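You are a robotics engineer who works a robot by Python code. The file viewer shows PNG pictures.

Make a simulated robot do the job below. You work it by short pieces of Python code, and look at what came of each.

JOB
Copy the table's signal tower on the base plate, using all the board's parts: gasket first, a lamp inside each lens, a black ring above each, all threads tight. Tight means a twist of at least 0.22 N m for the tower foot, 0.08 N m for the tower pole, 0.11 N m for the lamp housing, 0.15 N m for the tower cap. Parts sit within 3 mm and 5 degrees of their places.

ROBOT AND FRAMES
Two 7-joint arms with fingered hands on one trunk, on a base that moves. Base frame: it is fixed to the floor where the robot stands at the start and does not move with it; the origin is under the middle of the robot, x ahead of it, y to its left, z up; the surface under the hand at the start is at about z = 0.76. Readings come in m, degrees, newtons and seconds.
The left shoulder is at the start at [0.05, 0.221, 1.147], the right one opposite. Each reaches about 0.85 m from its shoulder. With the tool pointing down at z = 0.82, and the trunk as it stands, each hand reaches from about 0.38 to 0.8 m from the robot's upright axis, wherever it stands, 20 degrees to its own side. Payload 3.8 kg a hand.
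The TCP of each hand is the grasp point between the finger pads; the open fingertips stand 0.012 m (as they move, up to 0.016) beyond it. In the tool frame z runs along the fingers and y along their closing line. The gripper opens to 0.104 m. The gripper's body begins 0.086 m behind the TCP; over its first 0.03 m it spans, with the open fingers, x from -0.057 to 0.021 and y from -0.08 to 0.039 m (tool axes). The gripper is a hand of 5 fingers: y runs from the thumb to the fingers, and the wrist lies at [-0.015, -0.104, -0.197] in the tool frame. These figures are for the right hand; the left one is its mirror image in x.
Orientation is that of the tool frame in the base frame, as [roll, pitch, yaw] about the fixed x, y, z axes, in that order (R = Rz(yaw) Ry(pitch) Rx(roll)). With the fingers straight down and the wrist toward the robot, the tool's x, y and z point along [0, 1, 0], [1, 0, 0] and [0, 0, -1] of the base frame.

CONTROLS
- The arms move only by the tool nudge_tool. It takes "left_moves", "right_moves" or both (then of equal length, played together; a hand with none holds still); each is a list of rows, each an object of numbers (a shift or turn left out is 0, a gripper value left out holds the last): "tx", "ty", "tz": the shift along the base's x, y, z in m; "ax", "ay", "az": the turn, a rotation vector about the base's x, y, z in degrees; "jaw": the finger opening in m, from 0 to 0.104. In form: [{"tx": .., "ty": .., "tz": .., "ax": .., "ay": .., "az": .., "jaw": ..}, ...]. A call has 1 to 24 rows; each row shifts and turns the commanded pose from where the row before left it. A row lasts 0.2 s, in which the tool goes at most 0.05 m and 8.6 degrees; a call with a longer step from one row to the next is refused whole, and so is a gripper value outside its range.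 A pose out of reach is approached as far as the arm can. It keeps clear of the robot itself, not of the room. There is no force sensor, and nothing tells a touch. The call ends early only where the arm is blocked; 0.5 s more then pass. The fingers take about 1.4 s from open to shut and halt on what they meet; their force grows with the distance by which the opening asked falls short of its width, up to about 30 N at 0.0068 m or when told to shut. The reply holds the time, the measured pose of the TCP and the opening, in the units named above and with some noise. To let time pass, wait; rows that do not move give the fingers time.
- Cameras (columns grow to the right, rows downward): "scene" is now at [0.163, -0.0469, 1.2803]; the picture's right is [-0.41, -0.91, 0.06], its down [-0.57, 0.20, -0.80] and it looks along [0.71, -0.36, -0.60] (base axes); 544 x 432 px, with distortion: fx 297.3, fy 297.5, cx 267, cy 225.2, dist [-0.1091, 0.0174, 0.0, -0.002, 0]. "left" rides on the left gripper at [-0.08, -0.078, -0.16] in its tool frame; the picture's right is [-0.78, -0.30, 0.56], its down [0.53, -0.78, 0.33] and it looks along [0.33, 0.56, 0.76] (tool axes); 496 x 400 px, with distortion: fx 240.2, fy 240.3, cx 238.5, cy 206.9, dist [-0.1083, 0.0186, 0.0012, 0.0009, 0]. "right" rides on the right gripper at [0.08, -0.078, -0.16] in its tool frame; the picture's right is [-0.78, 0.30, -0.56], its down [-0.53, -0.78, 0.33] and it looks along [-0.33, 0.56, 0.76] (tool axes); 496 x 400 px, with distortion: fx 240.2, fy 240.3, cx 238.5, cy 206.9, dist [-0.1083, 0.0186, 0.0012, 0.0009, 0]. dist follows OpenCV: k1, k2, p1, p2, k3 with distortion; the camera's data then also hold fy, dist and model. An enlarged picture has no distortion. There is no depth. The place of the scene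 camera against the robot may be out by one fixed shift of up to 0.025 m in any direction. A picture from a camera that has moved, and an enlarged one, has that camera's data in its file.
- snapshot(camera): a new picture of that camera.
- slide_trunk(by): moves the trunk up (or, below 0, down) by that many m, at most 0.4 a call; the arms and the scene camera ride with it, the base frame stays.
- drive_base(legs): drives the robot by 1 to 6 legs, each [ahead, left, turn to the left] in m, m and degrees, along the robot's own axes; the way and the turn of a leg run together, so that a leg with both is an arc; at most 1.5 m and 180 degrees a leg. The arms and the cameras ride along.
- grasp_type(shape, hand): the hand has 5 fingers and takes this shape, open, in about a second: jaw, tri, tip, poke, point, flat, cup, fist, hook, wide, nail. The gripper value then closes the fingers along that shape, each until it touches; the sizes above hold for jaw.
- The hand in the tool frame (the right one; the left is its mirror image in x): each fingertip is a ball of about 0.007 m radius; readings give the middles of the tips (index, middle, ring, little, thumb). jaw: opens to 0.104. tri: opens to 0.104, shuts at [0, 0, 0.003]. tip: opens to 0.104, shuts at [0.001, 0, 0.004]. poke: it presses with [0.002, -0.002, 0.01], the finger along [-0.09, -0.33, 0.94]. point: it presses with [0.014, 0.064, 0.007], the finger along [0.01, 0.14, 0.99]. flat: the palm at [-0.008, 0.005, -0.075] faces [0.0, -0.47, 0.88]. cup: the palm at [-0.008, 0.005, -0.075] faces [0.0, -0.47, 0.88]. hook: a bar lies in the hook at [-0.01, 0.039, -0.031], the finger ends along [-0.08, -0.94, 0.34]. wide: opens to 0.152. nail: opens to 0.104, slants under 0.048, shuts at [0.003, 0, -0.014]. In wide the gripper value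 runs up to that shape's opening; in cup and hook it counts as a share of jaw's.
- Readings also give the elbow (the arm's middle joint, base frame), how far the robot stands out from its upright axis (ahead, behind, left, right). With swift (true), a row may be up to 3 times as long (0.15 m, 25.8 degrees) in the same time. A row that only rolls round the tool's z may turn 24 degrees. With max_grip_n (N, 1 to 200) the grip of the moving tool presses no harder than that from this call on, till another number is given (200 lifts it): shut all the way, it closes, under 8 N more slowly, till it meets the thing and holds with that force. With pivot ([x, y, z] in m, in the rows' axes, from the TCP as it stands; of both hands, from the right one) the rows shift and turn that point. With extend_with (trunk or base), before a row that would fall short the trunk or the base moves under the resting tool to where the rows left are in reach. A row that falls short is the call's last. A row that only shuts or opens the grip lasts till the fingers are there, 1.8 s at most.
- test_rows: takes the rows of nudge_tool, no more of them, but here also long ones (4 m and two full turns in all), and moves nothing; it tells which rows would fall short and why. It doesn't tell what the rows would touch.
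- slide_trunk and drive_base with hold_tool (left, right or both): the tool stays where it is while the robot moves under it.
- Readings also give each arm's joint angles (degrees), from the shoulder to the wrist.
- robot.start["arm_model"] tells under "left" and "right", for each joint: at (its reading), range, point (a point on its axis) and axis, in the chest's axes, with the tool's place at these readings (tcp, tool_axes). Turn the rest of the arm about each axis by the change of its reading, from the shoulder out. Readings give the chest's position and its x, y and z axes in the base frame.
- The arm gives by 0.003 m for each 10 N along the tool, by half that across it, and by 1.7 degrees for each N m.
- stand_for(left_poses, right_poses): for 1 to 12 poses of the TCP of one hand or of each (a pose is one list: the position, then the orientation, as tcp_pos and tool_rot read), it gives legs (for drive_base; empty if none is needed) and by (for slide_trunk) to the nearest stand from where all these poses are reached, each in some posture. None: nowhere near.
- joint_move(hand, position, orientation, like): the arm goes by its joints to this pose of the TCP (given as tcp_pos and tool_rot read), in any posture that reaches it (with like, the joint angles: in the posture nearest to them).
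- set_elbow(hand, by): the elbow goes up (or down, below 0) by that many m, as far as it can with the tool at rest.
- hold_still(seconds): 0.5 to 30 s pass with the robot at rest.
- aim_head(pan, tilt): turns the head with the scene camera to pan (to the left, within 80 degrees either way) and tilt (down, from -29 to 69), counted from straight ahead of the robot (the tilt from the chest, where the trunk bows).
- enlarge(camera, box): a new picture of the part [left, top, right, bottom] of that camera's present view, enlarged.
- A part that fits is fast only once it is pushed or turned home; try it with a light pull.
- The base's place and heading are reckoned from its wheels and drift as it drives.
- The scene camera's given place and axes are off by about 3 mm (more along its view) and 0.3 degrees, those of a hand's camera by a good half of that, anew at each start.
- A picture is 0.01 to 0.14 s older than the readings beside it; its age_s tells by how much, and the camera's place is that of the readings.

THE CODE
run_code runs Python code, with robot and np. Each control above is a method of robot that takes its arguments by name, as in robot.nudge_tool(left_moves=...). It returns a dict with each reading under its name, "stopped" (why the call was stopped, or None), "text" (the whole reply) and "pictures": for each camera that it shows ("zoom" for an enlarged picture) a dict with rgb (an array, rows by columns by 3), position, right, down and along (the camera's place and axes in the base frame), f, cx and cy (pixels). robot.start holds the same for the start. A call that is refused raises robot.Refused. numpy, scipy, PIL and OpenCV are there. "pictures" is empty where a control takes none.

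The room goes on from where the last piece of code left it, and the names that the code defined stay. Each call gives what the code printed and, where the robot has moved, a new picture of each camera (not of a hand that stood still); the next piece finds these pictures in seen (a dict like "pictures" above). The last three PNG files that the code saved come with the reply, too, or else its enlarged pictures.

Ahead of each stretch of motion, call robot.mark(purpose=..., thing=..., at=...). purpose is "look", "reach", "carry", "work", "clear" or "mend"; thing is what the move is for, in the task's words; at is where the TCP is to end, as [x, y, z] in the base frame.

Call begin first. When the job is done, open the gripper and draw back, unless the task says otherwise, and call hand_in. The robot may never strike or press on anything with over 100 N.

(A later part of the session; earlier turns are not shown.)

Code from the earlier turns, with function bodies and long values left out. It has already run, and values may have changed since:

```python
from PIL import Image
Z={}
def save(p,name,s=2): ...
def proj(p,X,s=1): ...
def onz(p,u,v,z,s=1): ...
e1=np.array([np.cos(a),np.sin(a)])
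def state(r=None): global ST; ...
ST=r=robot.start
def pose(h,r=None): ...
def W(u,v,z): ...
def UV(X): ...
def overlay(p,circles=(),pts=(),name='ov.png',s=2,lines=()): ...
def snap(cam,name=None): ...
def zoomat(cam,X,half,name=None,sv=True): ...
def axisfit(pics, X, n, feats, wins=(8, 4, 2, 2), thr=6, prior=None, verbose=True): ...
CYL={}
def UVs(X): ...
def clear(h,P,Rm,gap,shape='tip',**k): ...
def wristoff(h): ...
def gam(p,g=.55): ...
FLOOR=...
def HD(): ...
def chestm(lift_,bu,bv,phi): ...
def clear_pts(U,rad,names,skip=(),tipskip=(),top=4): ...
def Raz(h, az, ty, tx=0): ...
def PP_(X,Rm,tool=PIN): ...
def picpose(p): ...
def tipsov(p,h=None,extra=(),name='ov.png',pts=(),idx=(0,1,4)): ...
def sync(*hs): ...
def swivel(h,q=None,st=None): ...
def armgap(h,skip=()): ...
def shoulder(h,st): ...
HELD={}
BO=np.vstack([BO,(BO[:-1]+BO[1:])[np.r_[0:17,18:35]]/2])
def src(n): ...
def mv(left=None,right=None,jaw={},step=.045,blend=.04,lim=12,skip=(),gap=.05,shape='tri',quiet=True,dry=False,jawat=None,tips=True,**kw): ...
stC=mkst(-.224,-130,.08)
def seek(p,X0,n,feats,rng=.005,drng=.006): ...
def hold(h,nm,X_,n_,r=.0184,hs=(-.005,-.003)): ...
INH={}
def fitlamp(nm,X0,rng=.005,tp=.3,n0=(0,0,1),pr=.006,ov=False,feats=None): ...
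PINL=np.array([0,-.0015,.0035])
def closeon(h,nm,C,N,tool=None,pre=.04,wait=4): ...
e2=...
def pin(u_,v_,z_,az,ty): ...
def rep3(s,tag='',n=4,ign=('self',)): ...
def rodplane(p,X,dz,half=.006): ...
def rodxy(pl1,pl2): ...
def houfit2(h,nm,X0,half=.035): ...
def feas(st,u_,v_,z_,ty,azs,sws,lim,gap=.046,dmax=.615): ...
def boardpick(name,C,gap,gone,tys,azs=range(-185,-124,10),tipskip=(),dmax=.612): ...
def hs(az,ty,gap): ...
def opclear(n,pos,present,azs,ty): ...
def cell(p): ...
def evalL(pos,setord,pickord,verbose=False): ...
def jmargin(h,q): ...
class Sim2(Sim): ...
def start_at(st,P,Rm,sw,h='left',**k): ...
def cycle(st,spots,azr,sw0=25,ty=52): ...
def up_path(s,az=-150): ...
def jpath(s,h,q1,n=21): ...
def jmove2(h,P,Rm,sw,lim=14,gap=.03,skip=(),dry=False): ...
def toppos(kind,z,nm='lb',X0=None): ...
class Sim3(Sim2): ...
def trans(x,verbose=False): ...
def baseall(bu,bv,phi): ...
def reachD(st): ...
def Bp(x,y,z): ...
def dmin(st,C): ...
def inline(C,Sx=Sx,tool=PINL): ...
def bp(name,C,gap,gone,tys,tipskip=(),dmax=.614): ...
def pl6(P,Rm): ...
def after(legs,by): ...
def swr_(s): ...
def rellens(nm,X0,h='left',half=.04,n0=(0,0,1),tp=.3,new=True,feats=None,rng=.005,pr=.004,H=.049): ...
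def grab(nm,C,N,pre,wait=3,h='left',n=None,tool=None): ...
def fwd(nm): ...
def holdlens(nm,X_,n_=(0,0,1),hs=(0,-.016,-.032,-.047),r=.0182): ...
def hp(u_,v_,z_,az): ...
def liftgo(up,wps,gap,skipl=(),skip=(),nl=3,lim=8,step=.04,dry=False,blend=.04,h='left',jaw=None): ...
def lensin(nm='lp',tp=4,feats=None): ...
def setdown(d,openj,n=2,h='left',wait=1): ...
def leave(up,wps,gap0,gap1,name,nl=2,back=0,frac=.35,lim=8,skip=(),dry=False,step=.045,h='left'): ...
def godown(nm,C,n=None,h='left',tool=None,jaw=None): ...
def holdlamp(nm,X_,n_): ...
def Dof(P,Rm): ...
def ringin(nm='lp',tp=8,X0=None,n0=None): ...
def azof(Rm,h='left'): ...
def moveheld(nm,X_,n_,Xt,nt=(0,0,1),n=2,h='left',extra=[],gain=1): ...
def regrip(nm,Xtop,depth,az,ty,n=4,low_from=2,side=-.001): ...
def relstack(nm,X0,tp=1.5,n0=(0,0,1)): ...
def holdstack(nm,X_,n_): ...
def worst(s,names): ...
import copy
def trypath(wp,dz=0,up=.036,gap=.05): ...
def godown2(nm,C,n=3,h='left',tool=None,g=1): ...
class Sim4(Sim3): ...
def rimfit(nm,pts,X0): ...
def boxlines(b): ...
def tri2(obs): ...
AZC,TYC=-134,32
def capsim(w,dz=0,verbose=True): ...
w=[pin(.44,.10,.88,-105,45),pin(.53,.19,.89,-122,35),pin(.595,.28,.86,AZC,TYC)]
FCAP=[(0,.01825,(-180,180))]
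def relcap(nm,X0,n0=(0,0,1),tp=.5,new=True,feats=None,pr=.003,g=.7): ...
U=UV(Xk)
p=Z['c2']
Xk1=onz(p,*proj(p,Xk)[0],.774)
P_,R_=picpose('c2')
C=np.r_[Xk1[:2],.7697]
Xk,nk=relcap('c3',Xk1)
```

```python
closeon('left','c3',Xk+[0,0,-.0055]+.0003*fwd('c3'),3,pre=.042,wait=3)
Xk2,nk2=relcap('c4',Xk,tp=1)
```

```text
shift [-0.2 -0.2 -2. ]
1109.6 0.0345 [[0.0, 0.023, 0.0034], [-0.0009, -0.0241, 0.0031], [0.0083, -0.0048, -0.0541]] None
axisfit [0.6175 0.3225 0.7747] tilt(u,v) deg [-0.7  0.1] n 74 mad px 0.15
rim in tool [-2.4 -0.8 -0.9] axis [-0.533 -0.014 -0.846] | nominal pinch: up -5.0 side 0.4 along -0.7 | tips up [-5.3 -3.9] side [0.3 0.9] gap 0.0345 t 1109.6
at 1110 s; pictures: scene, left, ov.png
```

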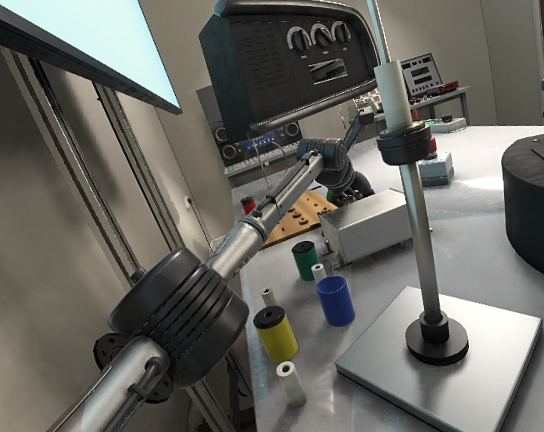

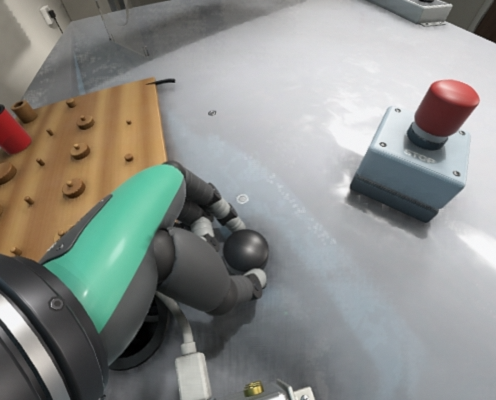

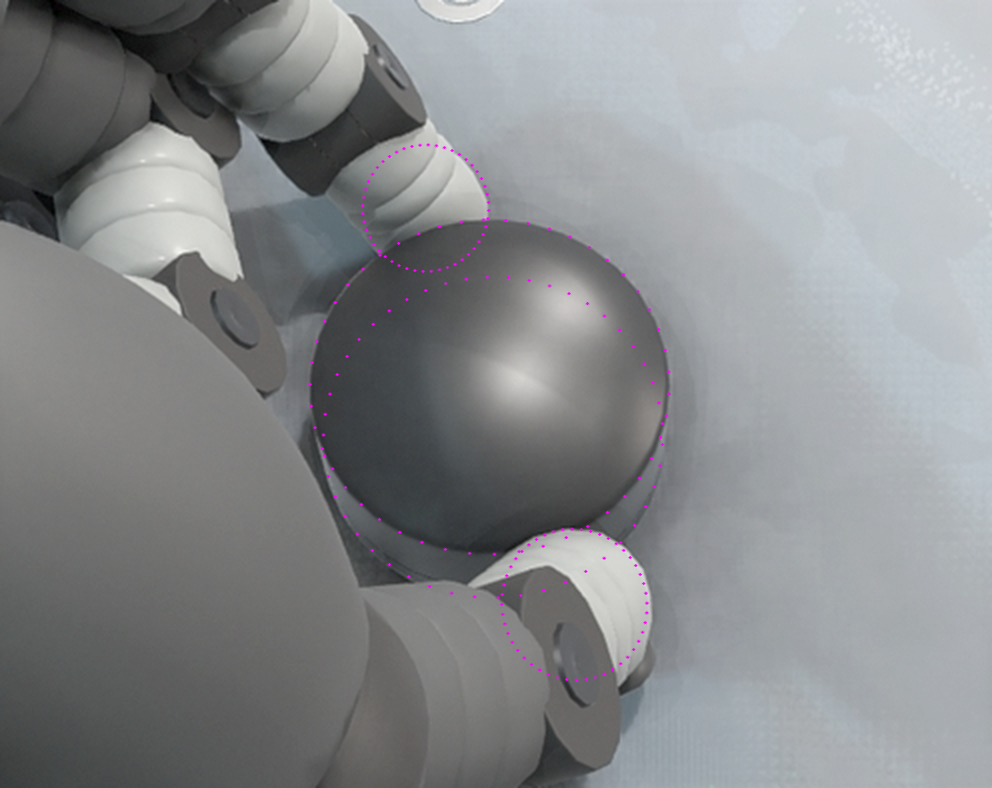

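```python
hold('left','c4',Xk2,np.array([0,0,1.]),r=.0183,hs=(-.002,-.011))
for k in ('cap','capd','capt'): CYL.pop(k,None)
robot.mark(purpose='carry',thing='tower cap',at=W(.467,.048,.769).round(3).tolist())
P0,R0=pose('left')
liftgo(np.r_[-.002*e1-.002*e2,.02],[(P0+np.r_[-.009*e1-.012*e2,.05],R0),(P0+np.r_[-.012*e1-.06*e2,.09],R0)],.035,skipl=('table',),nl=2,lim=5,step=.035,blend=.02)
def capin(nm='c5',tp=3):
    P_,R_=picpose(snap('left')); X_,n_=relcap(nm,P_+R_@INH['left'][0],n0=R_@INH['left'][1],tp=tp); return X_,n_
X_,n_=capin()
wp=[hp(.585,.15,.865,-128),hp(.52,.06,.83,-118),hp(.475,.048,.80,-112),hp(.467,.048,.785,-110)]
for dz in (-.03,-.045):
    s=Sim4(held=HELD,gap=.035,shape='tip'); s.elbow('e','left',dz); print(swr_(s)); s.arms('go',blend=.04,left=wp); s.gap=.046; s.arms('d',left=[hp(.467,.048,.775,-110)]); s.arep(); rep3(s,n=5)
```

```text
rows 6 lift [(9.5, 'board', 'little'), (9.7, 'cable2', 'thumb')] go [(20.8, 'cable1', 'thumb'), (20.9, 'cable2', 'thumb'), (24.4, 'cable3', 'thumb')] err 0.0001 q [122.  34. -58.  50.  51. -71.  67.] jm 44.0 sw 60.4 
   [0.6059 0.2621 0.8605] q [122.1, 34.6, -60.4, 50.2, 52.8, -69.8, 68.4] gap 0.0322 (62.8, 0.104) [(72.4, 'yellow', 'elbow'), (92.4, 'table', 'elbow')] 1111.5
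axisfit [0.6045 0.264  0.862 ] tilt(u,v) deg [-0.8  0.4] n 75 mad px 0.15
rim in tool [-2.2 -0.5 -0.7] axis [-0.537 -0.017 -0.844] | nominal pinch: up -4.7 side 0.4 along -1.0 | tips up [-5.4 -3.5] side [1.3 0.9] gap 0.0322 t 1111.5
43.1
   arm: [(8.5, 'wall', 'elbow', 'go'), (30.5, 'postA', 'wr', 'go'), (47.4, 'yellow', 'elbow', 'e'), (61.1, 'table', 'elbow', 'go')] sw (43.4, 71.8) jm (33, np.int64(6))
 err 0.0001 [(1.0, 'table', 'l', 'held'), (8.5, 'wall', 'l', 'elbow'), (26.8, 'wall', '', 'base'), (29.0, 'cable5', 'l', 'held'), (29.8, 'cable4', 'l', 'tip')] self {'l': 183.2, 'r': 14.5} sw 65.1 15.2
28.6
   arm: [(23.9, 'yellow', 'elbow', 'e'), (30.5, 'postA', 'wr', 'go'), (32.8, 'table', 'elbow', 'go'), (42.2, 'lampa', 'elbow', 'e')] sw (28.7, 61.9) jm (22, np.int64(6))
 err 0.0000 [(1.0, 'table', 'l', 'held'), (23.9, 'yellow', 'l', 'elbow'), (26.8, 'wall', '', 'base'), (29.0, 'cable5', 'l', 'held'), (29.8, 'cable4', 'l', 'tip')] self {'l': 175.8, 'r': 14.5} sw 32.1 15.2
at 1112 s; pictures: scene, left, ov.png
```

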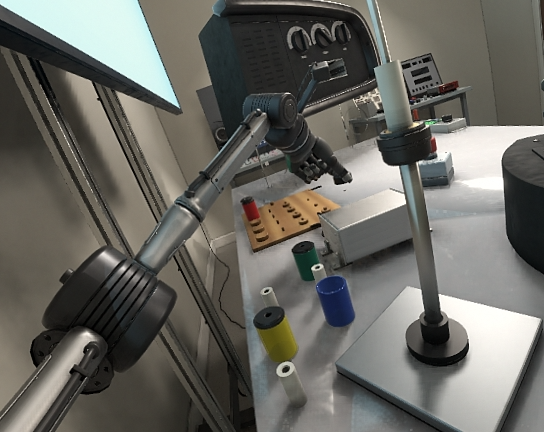

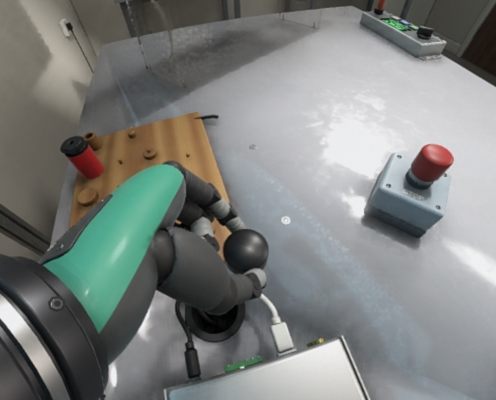

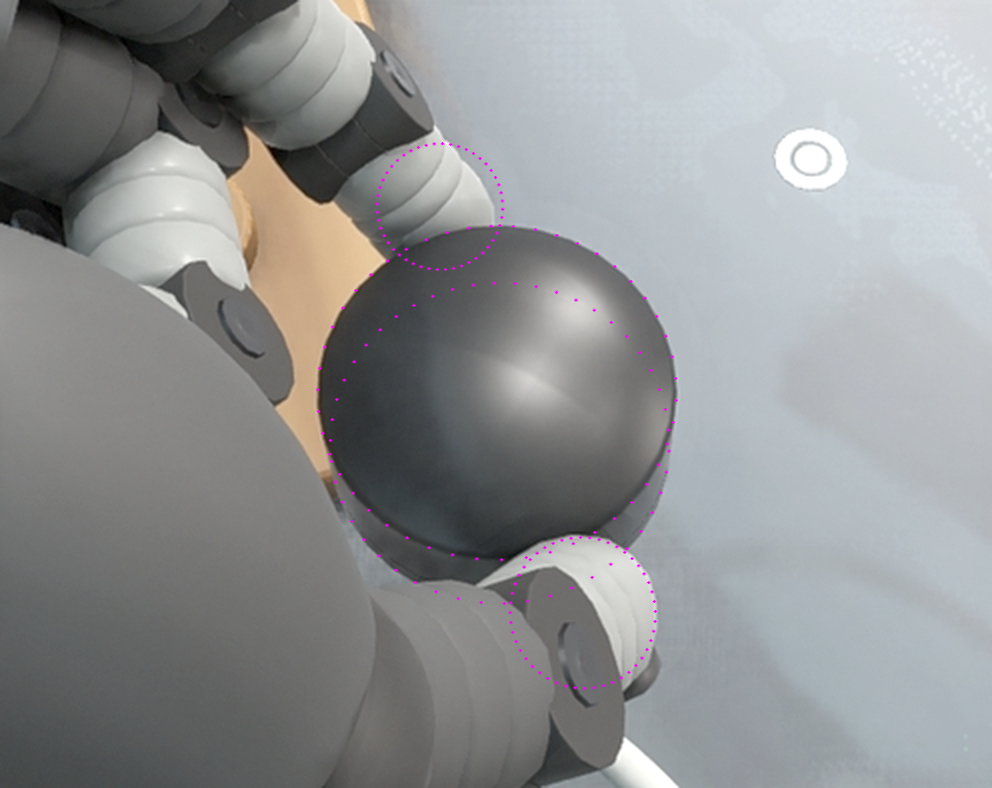

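```python
state(robot.set_elbow(hand='left',by=-.043)); print(swivel('left'),armgap('left')); sync('left')
s=Sim4(held=HELD,gap=.035,shape='tip'); s.arms('go',blend=.04,left=wp); s.arep()
if s.swr[1]<50 and min(v[0] for v in worst(s,('wall','postA')).values())>20:
    mv(left=wp,gap=.035,shape='tip',lim=8,step=.04)
    X_,n_=capin(); zoomat('left',W(.3908,.0495,.8065),.035,'l17',sv=False); Xc,_=fitlamp('l17',W(.3908,.0495,.8065))
```

```text
(32.2, 0.104) [(23.9, 'yellow', 'elbow'), (38.8, 'table', 'elbow')]
   arm: [(30.8, 'postA', 'wr', 'go'), (33.7, 'yellow', 'elbow', 'go'), (38.5, 'table', 'elbow', 'go'), (53.6, 'lampa', 'elbow', 'go')] sw (32.4, 38.9) jm (26, np.int64(6))
rows 10 clear [(11.0, 'table', 'l', 'held'), (26.5, 'cable5', 'l', 'held'), (27.8, 'cable4', 'l', 'held')] err 0.0000 
   left [0.4703 0.048  0.7845] q [49.4, 52.9, 18.2, 109.5, 64.2, -87.3, 42.4] swivel (38.8, 0.235) [(38.1, 'postA', 'wr'), (78.7, 'wall', 'elbow')]
axisfit [0.4708 0.0476 0.787 ] tilt(u,v) deg [-0.9 -0.3] n 76 mad px 0.14
rim in tool [-2.3 -0.3 -0.5] axis [-0.534 -0.015 -0.845] | nominal pinch: up -4.6 side 0.2 along -1.2 | tips up [-5.2 -3.4] side [1.2 0.8] gap 0.0324 t 1115.3
axisfit [0.3925 0.0492 0.8065] tilt(u,v) deg [-0.1 -0.1] n 142 mad px 0.14
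at 1115 s; pictures: scene, left, ov.png
```

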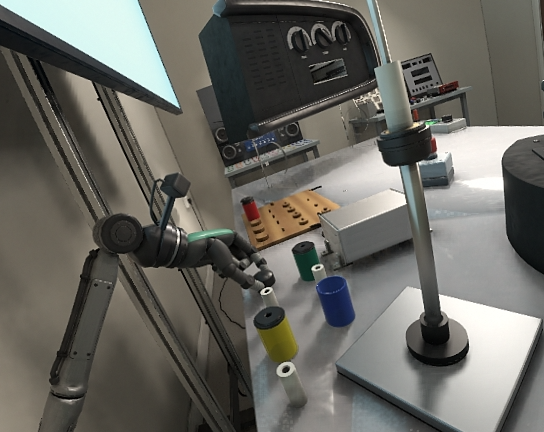

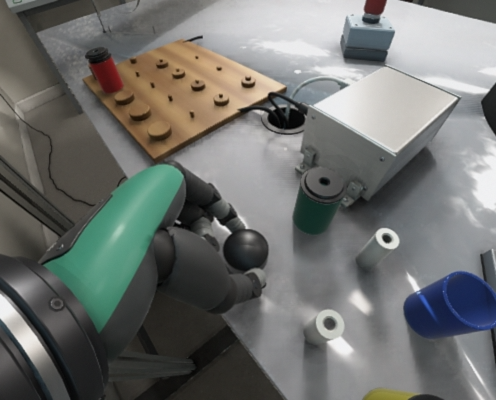

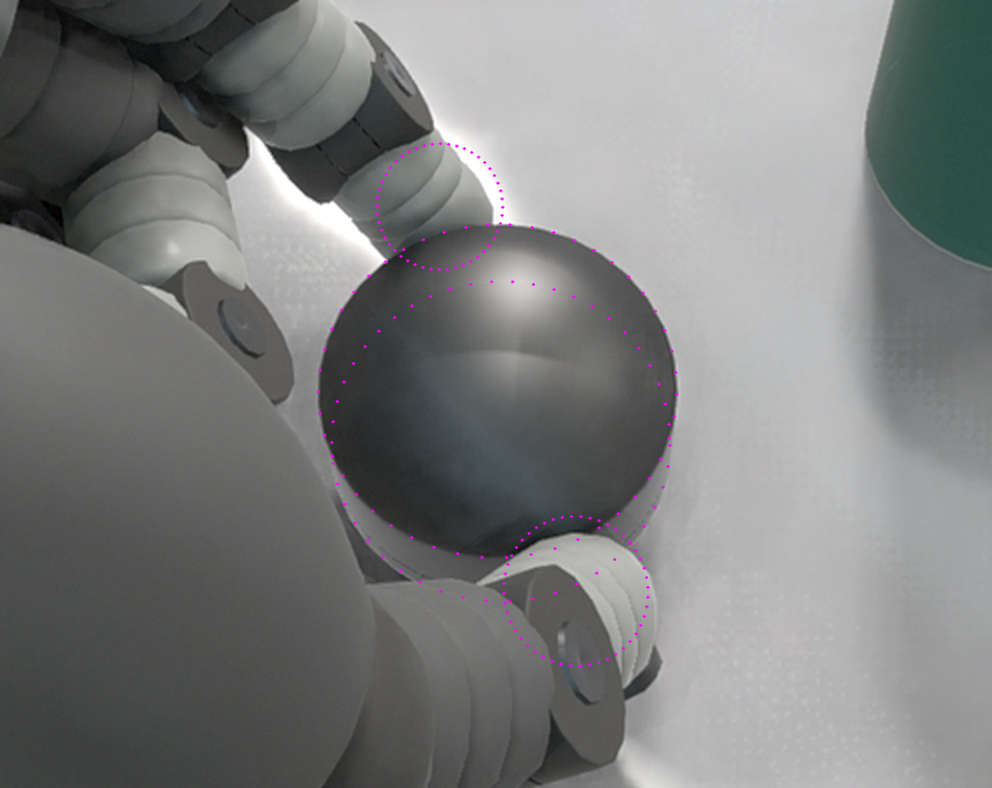

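```python
setdown(np.r_[-.003*e1+.001*e2,-.0115],.046)
Xs,ns=relcap('c6',X_+np.r_[-.003*e1+.001*e2,-.0115],tp=1)
```

```text
1117.3 gap 0.0477 [0.4661 0.0481 0.7717] None
axisfit [0.4643 0.0494 0.7749] tilt(u,v) deg [-0.7 -1. ] n 77 mad px 0.18
rim in tool [-2.2  0.  -0. ] axis [-0.524 -0.023 -0.852] | nominal pinch: up -4.1 side -0.0 along -1.5 | tips up [-5.1 -2.1] side [-0.2 -0.2] gap 0.0477 t 1117.3
at 1117 s; pictures: scene, left, ov.png
```

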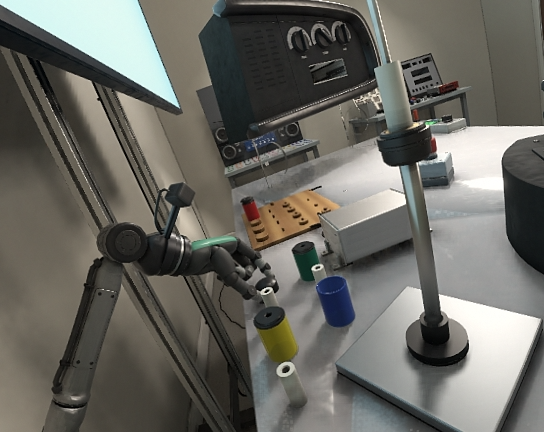

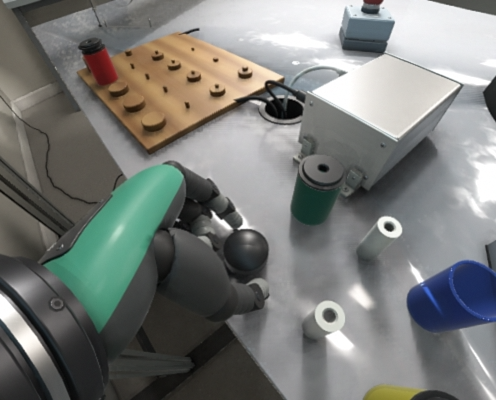

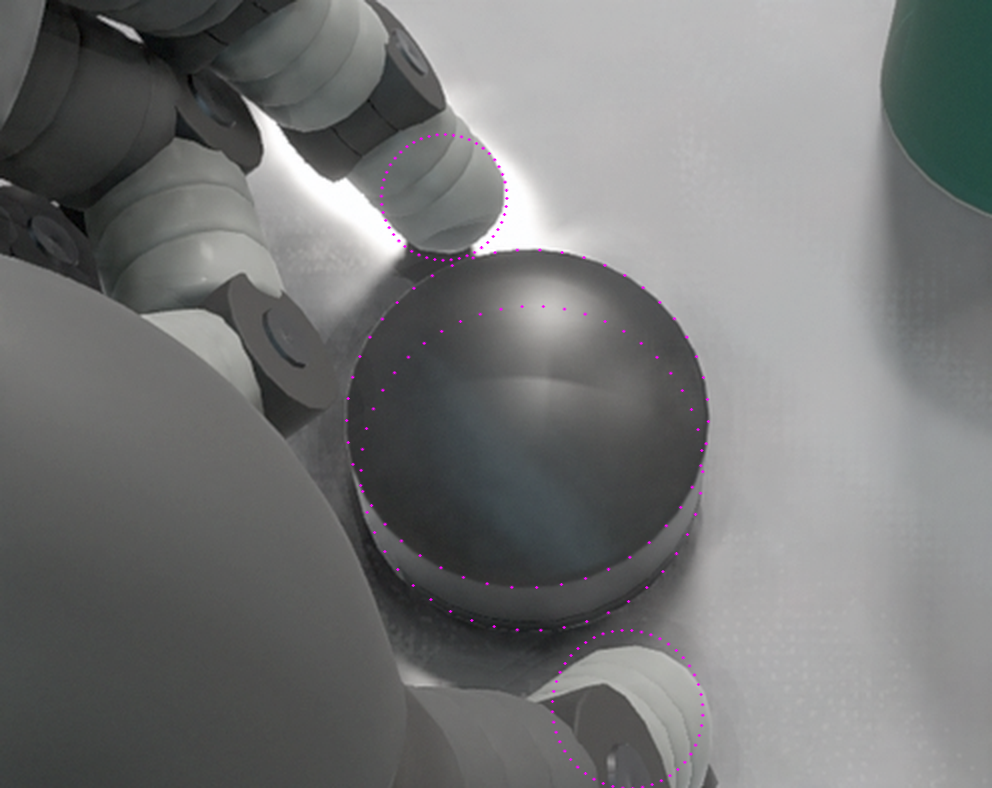

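```python
U=UV(Xs); CYL['cap']=(U[0],U[1],.0185,.7605,.776); CYL['capd']=(U[0],U[1],.013,.7605,.7795); CYL['capt']=(U[0],U[1],.007,.7605,.782)
for k in ['pend','brd','cr','cl','cl2','cr2','b1s','s1','L2','c2','r1','rc1','rc7','rb3','rb9','sd0','ld0','sd1','ld1','sd2','ld2','q4','qr','ql','q5','q6','q7','q8','q9','q10','q11','t3','t4','t5','t6','t7','t8','l20','z1','z2','z3','sa','ra','la','w1','w2']:
    if k in Z: p=Z[k]; print(k,p['cam'],UV(p['position']).round(2),round(p['f']),end=' | ')
print()
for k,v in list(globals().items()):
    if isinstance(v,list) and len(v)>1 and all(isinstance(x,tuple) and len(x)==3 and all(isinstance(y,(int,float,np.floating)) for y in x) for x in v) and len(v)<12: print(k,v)
```

```text
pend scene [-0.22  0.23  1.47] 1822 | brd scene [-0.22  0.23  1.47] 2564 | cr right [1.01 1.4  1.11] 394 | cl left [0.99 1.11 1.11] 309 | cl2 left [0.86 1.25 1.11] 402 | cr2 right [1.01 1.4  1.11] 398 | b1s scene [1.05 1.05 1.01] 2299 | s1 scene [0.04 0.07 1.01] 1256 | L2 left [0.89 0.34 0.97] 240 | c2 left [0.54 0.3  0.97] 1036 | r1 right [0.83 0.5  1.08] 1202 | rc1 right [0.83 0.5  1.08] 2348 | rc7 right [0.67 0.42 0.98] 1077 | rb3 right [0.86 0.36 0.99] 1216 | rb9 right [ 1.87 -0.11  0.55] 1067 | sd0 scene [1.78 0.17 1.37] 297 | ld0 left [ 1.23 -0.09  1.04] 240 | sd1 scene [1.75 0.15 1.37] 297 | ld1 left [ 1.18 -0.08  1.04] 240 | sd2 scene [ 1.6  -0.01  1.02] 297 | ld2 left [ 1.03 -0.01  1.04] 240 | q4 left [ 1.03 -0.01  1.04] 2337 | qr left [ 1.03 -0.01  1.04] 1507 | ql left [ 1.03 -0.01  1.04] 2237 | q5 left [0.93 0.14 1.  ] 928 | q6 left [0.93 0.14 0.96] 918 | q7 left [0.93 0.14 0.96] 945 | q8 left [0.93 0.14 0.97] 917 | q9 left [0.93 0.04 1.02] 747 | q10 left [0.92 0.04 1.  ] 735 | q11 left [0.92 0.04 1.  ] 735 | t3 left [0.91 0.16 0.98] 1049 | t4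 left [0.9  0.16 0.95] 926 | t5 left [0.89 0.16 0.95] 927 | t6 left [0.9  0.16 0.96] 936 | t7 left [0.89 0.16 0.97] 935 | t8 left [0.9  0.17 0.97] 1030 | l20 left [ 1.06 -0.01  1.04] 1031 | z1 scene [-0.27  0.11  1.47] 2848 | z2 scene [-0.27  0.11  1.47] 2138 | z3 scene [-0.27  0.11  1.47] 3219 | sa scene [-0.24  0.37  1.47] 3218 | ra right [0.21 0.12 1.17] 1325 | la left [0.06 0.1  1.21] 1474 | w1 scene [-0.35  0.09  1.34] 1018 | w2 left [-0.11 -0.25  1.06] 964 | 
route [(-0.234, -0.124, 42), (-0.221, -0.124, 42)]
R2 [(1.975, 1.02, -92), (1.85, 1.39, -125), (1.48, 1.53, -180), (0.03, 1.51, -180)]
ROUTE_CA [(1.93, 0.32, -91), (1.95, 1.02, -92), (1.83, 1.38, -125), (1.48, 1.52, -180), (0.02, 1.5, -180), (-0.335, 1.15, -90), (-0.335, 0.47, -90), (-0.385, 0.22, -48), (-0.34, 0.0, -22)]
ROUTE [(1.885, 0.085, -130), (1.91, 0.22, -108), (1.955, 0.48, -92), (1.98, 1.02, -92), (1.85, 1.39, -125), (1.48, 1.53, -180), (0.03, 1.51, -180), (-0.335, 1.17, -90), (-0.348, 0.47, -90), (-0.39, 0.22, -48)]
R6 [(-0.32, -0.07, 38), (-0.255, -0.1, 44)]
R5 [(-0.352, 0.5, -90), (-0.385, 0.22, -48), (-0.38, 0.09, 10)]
at 1117 s; pictures: none, as the robot has not moved
```

```python
def mosaic(names,fn,s=1.2,cols=2):
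    ims=[np.array(Image.fromarray(Z[n]['rgb']).resize((int(544*s),int(432*s)))) for n in names]
    while len(ims)%cols: ims.append(ims[0]*0)
    Image.fromarray(np.vstack([np.hstack(ims[i:i+cols]) for i in range(0,len(ims),cols)])).save(fn)
mosaic(['sd0','ld0','sd1','ld1'],'a.png'); mosaic(['sd2','ld2','q9','l20'],'b.png')
for k in ['sd0','sd1','sd2','ld0','ld1','ld2','q9','q5','l20']:
    p=Z[k]; 
    if p['cam']=='left':
        P_,R_=picpose(p); print(k,'tcp',UV(P_).round(3),'az',round(azof(R_)),'ty',round(np.degrees(np.arccos(-R_[2,2]))),'wrist',UV(P_+R_@wristoff('left')).round(3))
    else: print(k,UV(p['position']).round(3))
print(UV(shoulder('left',stC)))
```

```text
sd0 [1.784 0.167 1.371]
sd1 [1.746 0.15  1.372]
sd2 [ 1.605 -0.006  1.017]
ld0 tcp [ 1.154 -0.048  0.87 ] az -2 ty 40 wrist [ 1.326 -0.055  1.012]
ld1 tcp [ 1.105 -0.041  0.87 ] az -5 ty 40 wrist [ 1.278 -0.055  1.012]
ld2 tcp [0.965 0.059 0.868] az -24 ty 44 wrist [ 1.13  -0.016  1.   ]
q9 tcp [0.874 0.117 0.844] az -34 ty 43 wrist [1.021 0.018 0.98 ]
q5 tcp [0.869 0.213 0.831] az -28 ty 42 wrist [1.026 0.129 0.967]
l20 tcp [0.974 0.054 0.874] az -22 ty 50 wrist [ 1.152 -0.018  0.989]
[1.5765 0.0803 0.8689]
at 1117 s; pictures: a.png, b.png
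```

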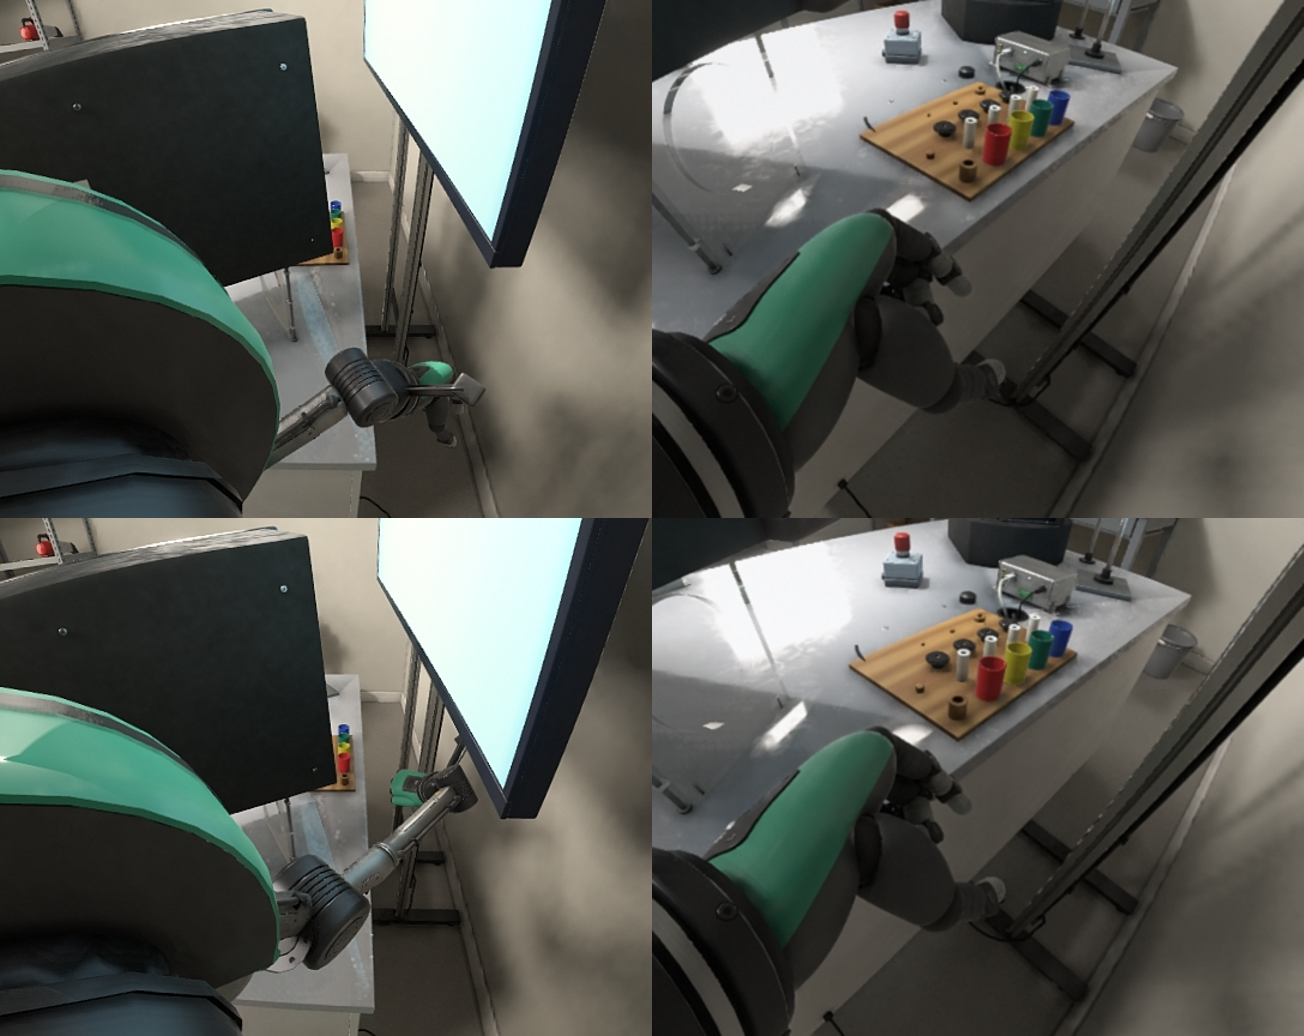

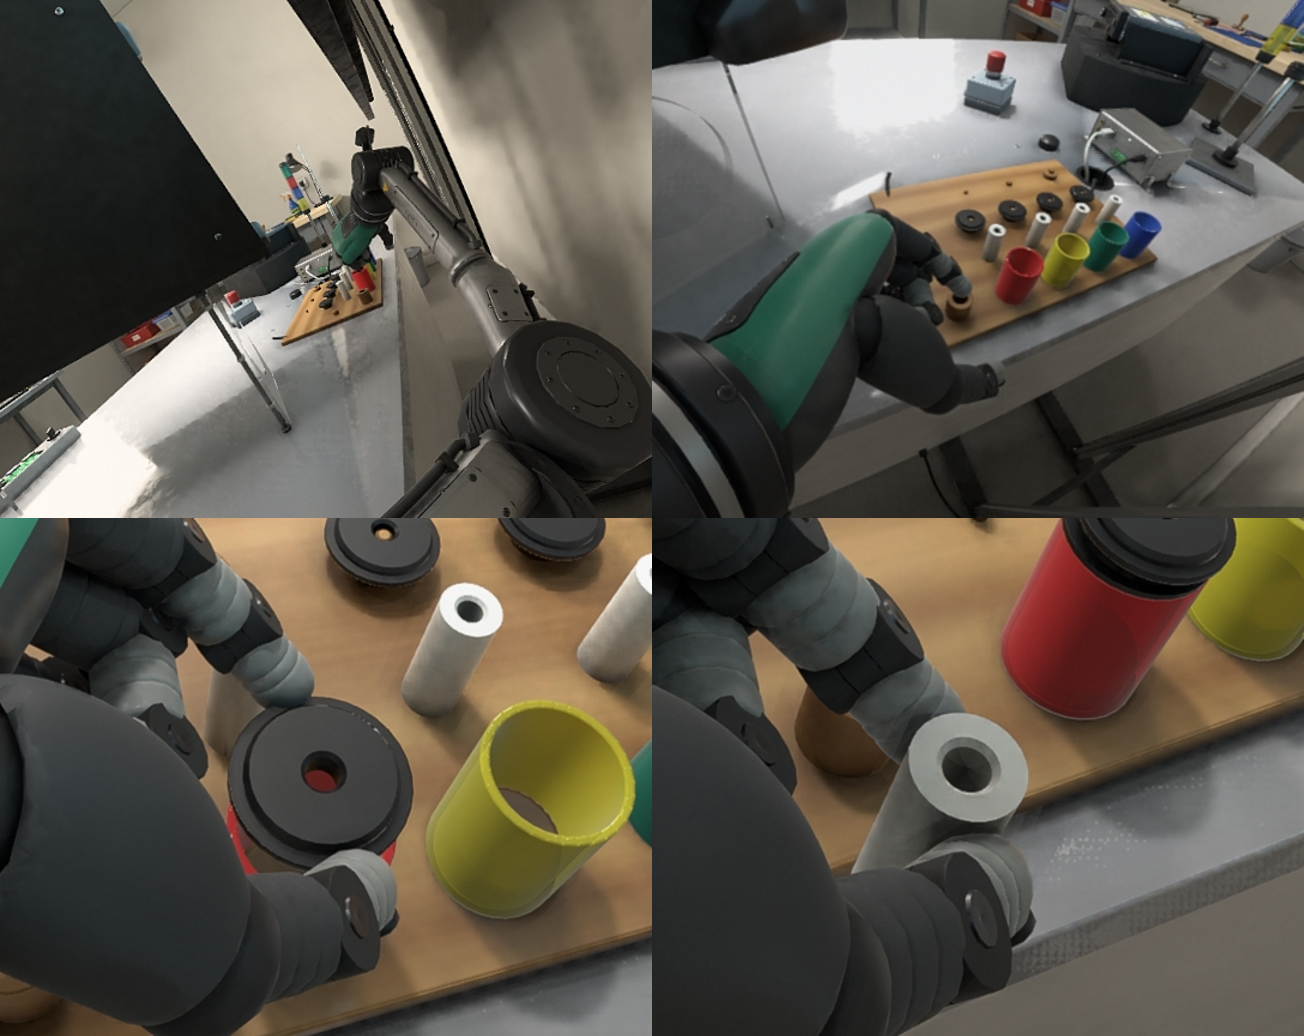

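```python
p=Z['l0']
for c,r_ in [(222,135),(232,165),(243,186),(238,205),(222,230),(208,255),(204,280),(212,305),(232,330),(260,352),(222,128),(300,133),(215,165),(190,230)]:
    print((c,r_),UV(onz(p,c/2,r_/2,0.004)).round(3),end='; ')
print()
im=Image.fromarray(gam(p,.6)['rgb']).crop((50,0,200,200)).resize((750,1000),Image.LANCZOS); im.save('a.png')
mosaic(['rb9','sd1'],'b.png')
p=gam(zoomat('scene',W(1.7,-.33,.1),.45,'s4',sv=False),.6); save(p,'c.png')
```

```text
(222, 135) [ 2.888 -0.446  0.004]; (232, 165) [ 2.576 -0.362  0.004]; (243, 186) [ 2.39  -0.297  0.004]; (238, 205) [ 2.235 -0.299  0.004]; (222, 230) [ 2.052 -0.334  0.004]; (208, 255) [ 1.894 -0.359  0.004]; (204, 280) [ 1.755 -0.352  0.004]; (212, 305) [ 1.63  -0.311  0.004]; (232, 330) [ 1.516 -0.241  0.004]; (260, 352) [ 1.423 -0.156  0.004]; (222, 128) [ 2.971 -0.457  0.004]; (300, 133) [ 2.975 -0.091  0.004]; (215, 165) [ 2.568 -0.431  0.004]; (190, 230) [ 2.048 -0.442  0.004];
at 1117 s; pictures: a.png, b.png, c.png
```

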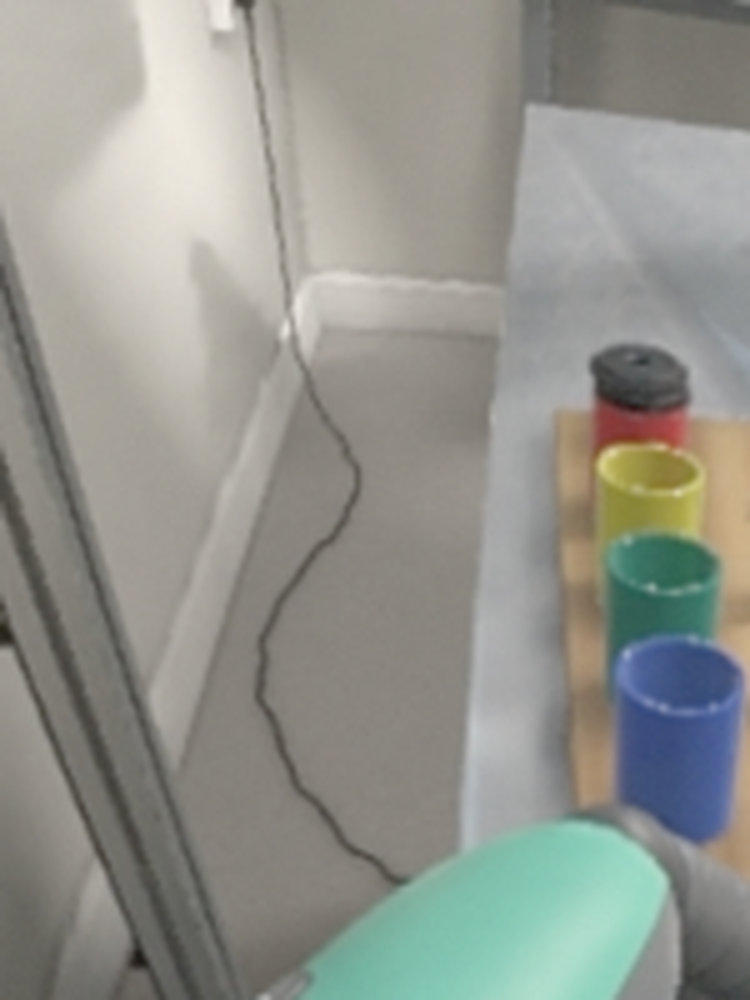

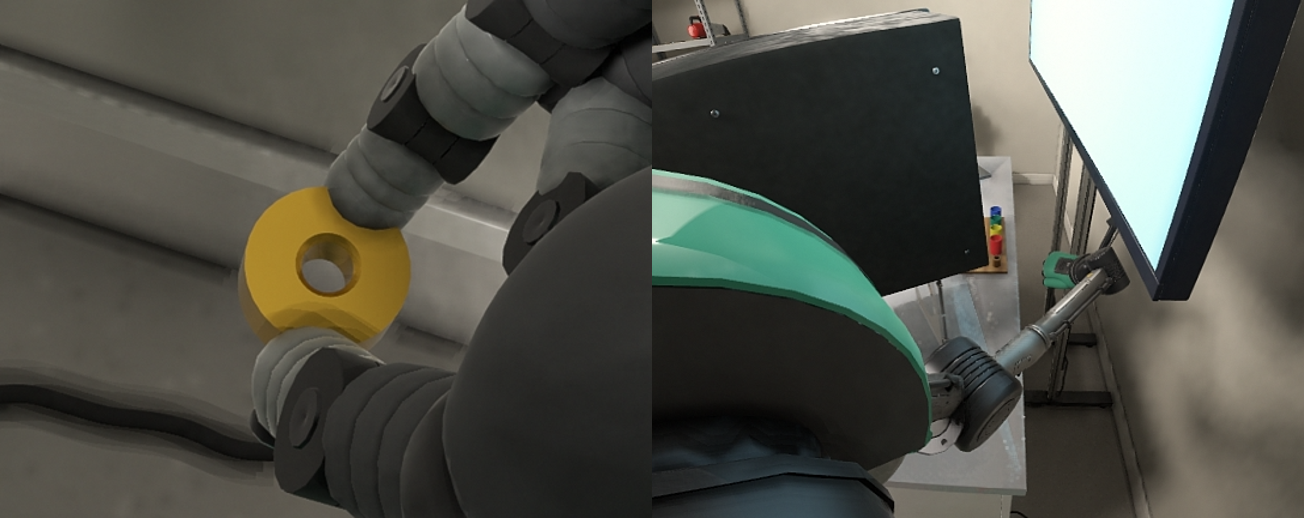

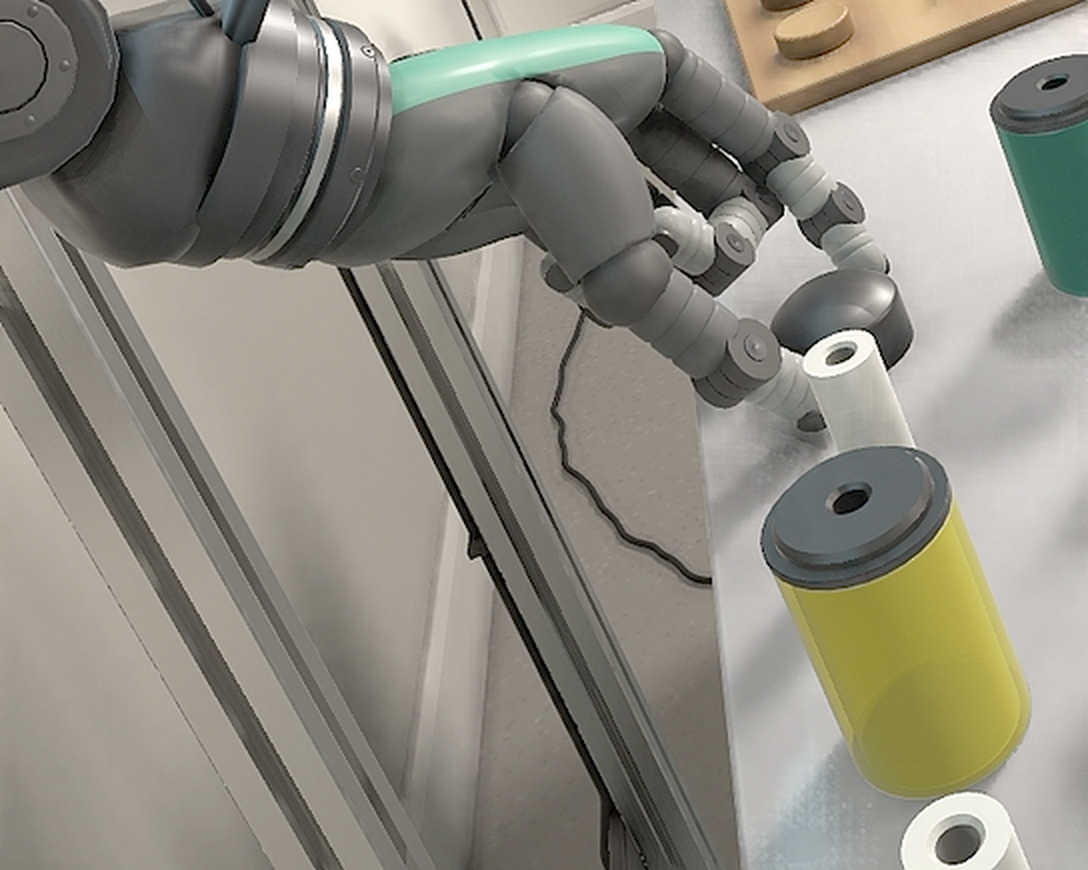

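```python
CORD=np.array([(1.33,-.08),(1.423,-.156),(1.516,-.241),(1.63,-.311),(1.755,-.352),(1.894,-.359),(2.052,-.334),(2.235,-.299),(2.39,-.297)])
CORDD=np.vstack([np.linspace(a_,b_,12) for a_,b_ in zip(CORD[:-1],CORD[1:])])
from scipy.spatial import ConvexHull
BH=ConvexHull(BO).equations
def cordgap(bu,bv,phi):
    a_=np.radians(phi); d=CORDD-[bu,bv]; B=np.c_[d@[np.cos(a_),np.sin(a_)],d@[np.sin(a_),-np.cos(a_)]]; return round(float((B@BH[:,:2].T+BH[:,2]).max(1).min())*1000,1)
FLOOR.pop('cord',None); FLOOR.pop('cord2',None)
PINR=PINL*[-1,1,1]
def pinr(u_,v_,z_,az,ty): return PP_(W(u_,v_,z_),Raz('right',az,ty),PINR)
P,Rm=pinr(.8487,.068,.806,-15,55); print(UV(P+Rm@wristoff('right')),clear('right',P,Rm,.05,'tri',skip=('red','st1','st2','boss4'),top=3))
Wr=P+Rm@wristoff('right')
for ph in (140,146,152,158,164,170):
  for bv in (0,.02,.04,.06):
    bu=2.
    while dict((k,d) for d,k,_ in baseall(bu,bv,ph))['cab']>50: bu-=.002
    o=[]
    for lf in (-.224,-.15,-.08):
        st=(lf,bu,bv,ph); Pc,Rc=chestm(*st); c=clear_pts(UVs(Pc+np.array([[.0305,0,.21],[0,0,-.08],[.04,.222,0],[.04,-.222,0]])@Rc.T),np.array([.145,.15,.095,.095]),['head','chest','shl','shr'],top=1)[0]
        o.append((round(float(np.linalg.norm(Wr-shoulder('right',st))),3),c[0],c[1]))
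    if cordgap(bu,bv,ph)>15: print(ph,round(bu,3),bv,'cord',cordgap(bu,bv,ph),o)
```

```text
[1.0424 0.0132 0.9088] [(13.3, 'polesock', 'thumb'), (18.3, 'board', 'tip'), (27.8, 'boss3', 'tip')]
140 1.842 0 cord 35.1 [(0.549, 56.5, 'table'), (0.58, 122.9, 'screen'), (0.627, 69.2, 'screen')]
140 1.846 0.02 cord 51.1 [(0.55, 50.2, 'table'), (0.581, 126.1, 'screen'), (0.627, 72.2, 'screen')]
140 1.85 0.04 cord 70.2 [(0.552, 46.7, 'table'), (0.582, 128.9, 'screen'), (0.627, 75.2, 'screen')]
140 1.854 0.06 cord 84.9 [(0.555, 46.1, 'table'), (0.584, 133.4, 'screen'), (0.628, 79.1, 'screen')]
146 1.824 0 cord 57.8 [(0.544, 66.8, 'table'), (0.579, 91.2, 'screen'), (0.627, 65.8, 'screen')]
146 1.834 0.02 cord 74.0 [(0.551, 60.2, 'table'), (0.584, 113.1, 'screen'), (0.632, 73.2, 'screen')]
146 1.842 0.04 cord 91.7 [(0.555, 55.6, 'table'), (0.589, 129.4, 'screen'), (0.636, 79.4, 'screen')]
146 1.844 0.06 cord 108.1 [(0.555, 50.2, 'table'), (0.588, 130.9, 'screen'), (0.634, 80.9, 'screen')]
152 1.81 0 cord 50.9 [(0.548, 82.7, 'table'), (0.584, 62.8, 'screen'), (0.633, 66.9, 'screen')]
152 1.818 0.02 cord 69.3 [(0.551, 72.7, 'table'), (0.586, 83.6, 'screen'), (0.636, 72.9, 'screen')]
152 1.826 0.04 cord 89.4 [(0.555, 65.0, 'table'), (0.59, 104.5, 'screen'), (0.639, 79.0, 'screen')]
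152 1.834 0.06 cord 109.2 [(0.56, 60.0, 'table'), (0.594, 125.5, 'screen'), (0.643, 85.3, 'screen')]
158 1.798 0 cord 37.0 [(0.557, 63.8, 'screen'), (0.593, 36.1, 'screen'), (0.643, 61.4, 'screen')]
158 1.804 0.02 cord 55.7 [(0.557, 81.7, 'screen'), (0.593, 55.9, 'screen'), (0.643, 75.5, 'screen')]
158 1.812 0.04 cord 73.6 [(0.56, 79.2, 'table'), (0.596, 77.0, 'screen'), (0.646, 81.7, 'screen')]
158 1.818 0.06 cord 92.4 [(0.562, 70.6, 'table'), (0.598, 97.1, 'screen'), (0.647, 86.4, 'screen')]
164 1.788 0 cord 22.4 [(0.57, 40.1, 'screen'), (0.606, 11.3, 'screen'), (0.656, 42.5, 'screen')]
164 1.794 0.02 cord 41.5 [(0.569, 57.1, 'screen'), (0.606, 31.2, 'screen'), (0.656, 59.5, 'screen')]
164 1.8 0.04 cord 60.6 [(0.57, 74.8, 'screen'), (0.606, 51.3, 'screen'), (0.656, 77.1, 'screen')]
164 1.806 0.06 cord 80.2 [(0.571, 84.7, 'table'), (0.607, 71.5, 'screen'), (0.657, 92.2, 'screen')]
170 1.788 0.02 cord 32.4 [(0.588, 34.7, 'screen'), (0.624, 9.3, 'screen'), (0.673, 44.5, 'screen')]
170 1.79 0.04 cord 50.4 [(0.584, 50.9, 'screen'), (0.62, 27.2, 'screen'), (0.67, 58.9, 'screen')]
170 1.794 0.06 cord 68.2 [(0.582, 67.9, 'screen'), (0.619, 46.6, 'screen'), (0.668, 75.6, 'screen')]
at 1117 s; pictures: none, as the robot has not moved
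```

```python
STF=(-.224,1.85,.04,150)
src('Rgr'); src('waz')
def rep4(s,tag,n=4):
    L=sorted((v[0],k[0],k[1],v[1]) for k,v in s.worst.items() if k[0]!='self'); sf={k[1]:v[0] for k,v in s.worst.items() if k[0]=='self'}
    print(tag,'err %.4f'%s.err,L[:n],'self',sf,'sw',swivel('left',s.q['left'],s.st)[0],swivel('right',s.q['right'],s.st)[0],'L',UV(s.pose('left')[0]).round(2),s.q['left'].round(0),'R',UV(s.pose('right')[0]).round(2)); s.worst={}; s.err=0
sync('left'); P0,R0=pose('left')
s=Sim4(gap=.046,shape='tip',skip=('cap','capd','capt','table')); s.arms('u',left=[(P0+[0,0,.035],R0)]); rep4(s,'u'); s.skip=()
s.arms('u2',left=[pin(.48,.06,.87,-122,44)]); rep4(s,'u2')
s.drive('d1',-.32,-.07,38); rep4(s,'d1'); s.drive('d2',-.435,.07,17); rep4(s,'d2'); print(swivel('left',s.q['left'],s.st))
s1=copy.deepcopy(s)
for lf in (-.15,-.08,0,.05): s.trunk('t',lf,hold=('left',)); rep4(s,'t%.2f'%lf)
```

```text
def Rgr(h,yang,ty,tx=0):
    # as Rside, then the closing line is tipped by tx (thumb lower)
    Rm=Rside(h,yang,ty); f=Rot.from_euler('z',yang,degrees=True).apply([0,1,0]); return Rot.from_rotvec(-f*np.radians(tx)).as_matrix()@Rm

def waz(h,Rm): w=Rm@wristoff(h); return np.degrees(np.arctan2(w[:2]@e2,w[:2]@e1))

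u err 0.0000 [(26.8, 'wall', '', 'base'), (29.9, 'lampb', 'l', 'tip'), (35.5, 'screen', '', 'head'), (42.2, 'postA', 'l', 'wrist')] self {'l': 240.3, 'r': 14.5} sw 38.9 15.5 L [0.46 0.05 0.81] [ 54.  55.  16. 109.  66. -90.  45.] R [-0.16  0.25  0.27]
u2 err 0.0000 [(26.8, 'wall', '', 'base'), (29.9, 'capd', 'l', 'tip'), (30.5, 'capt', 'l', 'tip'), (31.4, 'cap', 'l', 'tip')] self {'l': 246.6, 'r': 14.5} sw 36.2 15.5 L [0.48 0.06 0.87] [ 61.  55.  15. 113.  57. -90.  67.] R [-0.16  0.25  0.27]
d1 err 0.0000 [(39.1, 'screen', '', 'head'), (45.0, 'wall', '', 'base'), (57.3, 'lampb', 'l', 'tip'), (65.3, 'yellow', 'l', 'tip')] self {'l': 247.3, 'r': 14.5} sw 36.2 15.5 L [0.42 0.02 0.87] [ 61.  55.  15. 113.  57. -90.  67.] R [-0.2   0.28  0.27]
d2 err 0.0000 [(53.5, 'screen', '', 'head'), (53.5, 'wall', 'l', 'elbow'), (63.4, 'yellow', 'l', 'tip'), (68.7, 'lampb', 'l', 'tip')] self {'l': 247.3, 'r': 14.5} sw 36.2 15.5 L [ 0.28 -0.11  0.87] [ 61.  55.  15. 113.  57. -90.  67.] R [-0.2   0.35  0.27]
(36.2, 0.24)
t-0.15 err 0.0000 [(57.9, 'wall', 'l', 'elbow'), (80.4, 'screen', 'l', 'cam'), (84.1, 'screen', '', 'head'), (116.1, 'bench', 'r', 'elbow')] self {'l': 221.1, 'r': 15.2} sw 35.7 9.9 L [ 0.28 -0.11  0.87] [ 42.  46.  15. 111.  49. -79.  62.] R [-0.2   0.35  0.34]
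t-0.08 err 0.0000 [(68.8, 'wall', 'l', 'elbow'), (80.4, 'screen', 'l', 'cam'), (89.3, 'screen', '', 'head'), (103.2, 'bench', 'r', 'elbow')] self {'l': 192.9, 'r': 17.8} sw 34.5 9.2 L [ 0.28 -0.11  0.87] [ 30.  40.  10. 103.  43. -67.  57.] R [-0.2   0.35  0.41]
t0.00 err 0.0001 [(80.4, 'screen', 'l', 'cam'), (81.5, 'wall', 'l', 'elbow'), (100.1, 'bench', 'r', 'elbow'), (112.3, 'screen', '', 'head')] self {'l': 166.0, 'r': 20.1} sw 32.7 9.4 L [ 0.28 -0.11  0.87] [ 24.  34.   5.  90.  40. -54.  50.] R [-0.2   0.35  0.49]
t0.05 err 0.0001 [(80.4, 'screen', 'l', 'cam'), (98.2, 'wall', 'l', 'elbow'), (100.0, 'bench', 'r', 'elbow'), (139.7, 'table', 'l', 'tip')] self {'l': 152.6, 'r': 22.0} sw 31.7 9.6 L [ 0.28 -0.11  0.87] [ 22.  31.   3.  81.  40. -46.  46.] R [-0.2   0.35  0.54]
at 1117 s; pictures: none, as the robot has not moved
```

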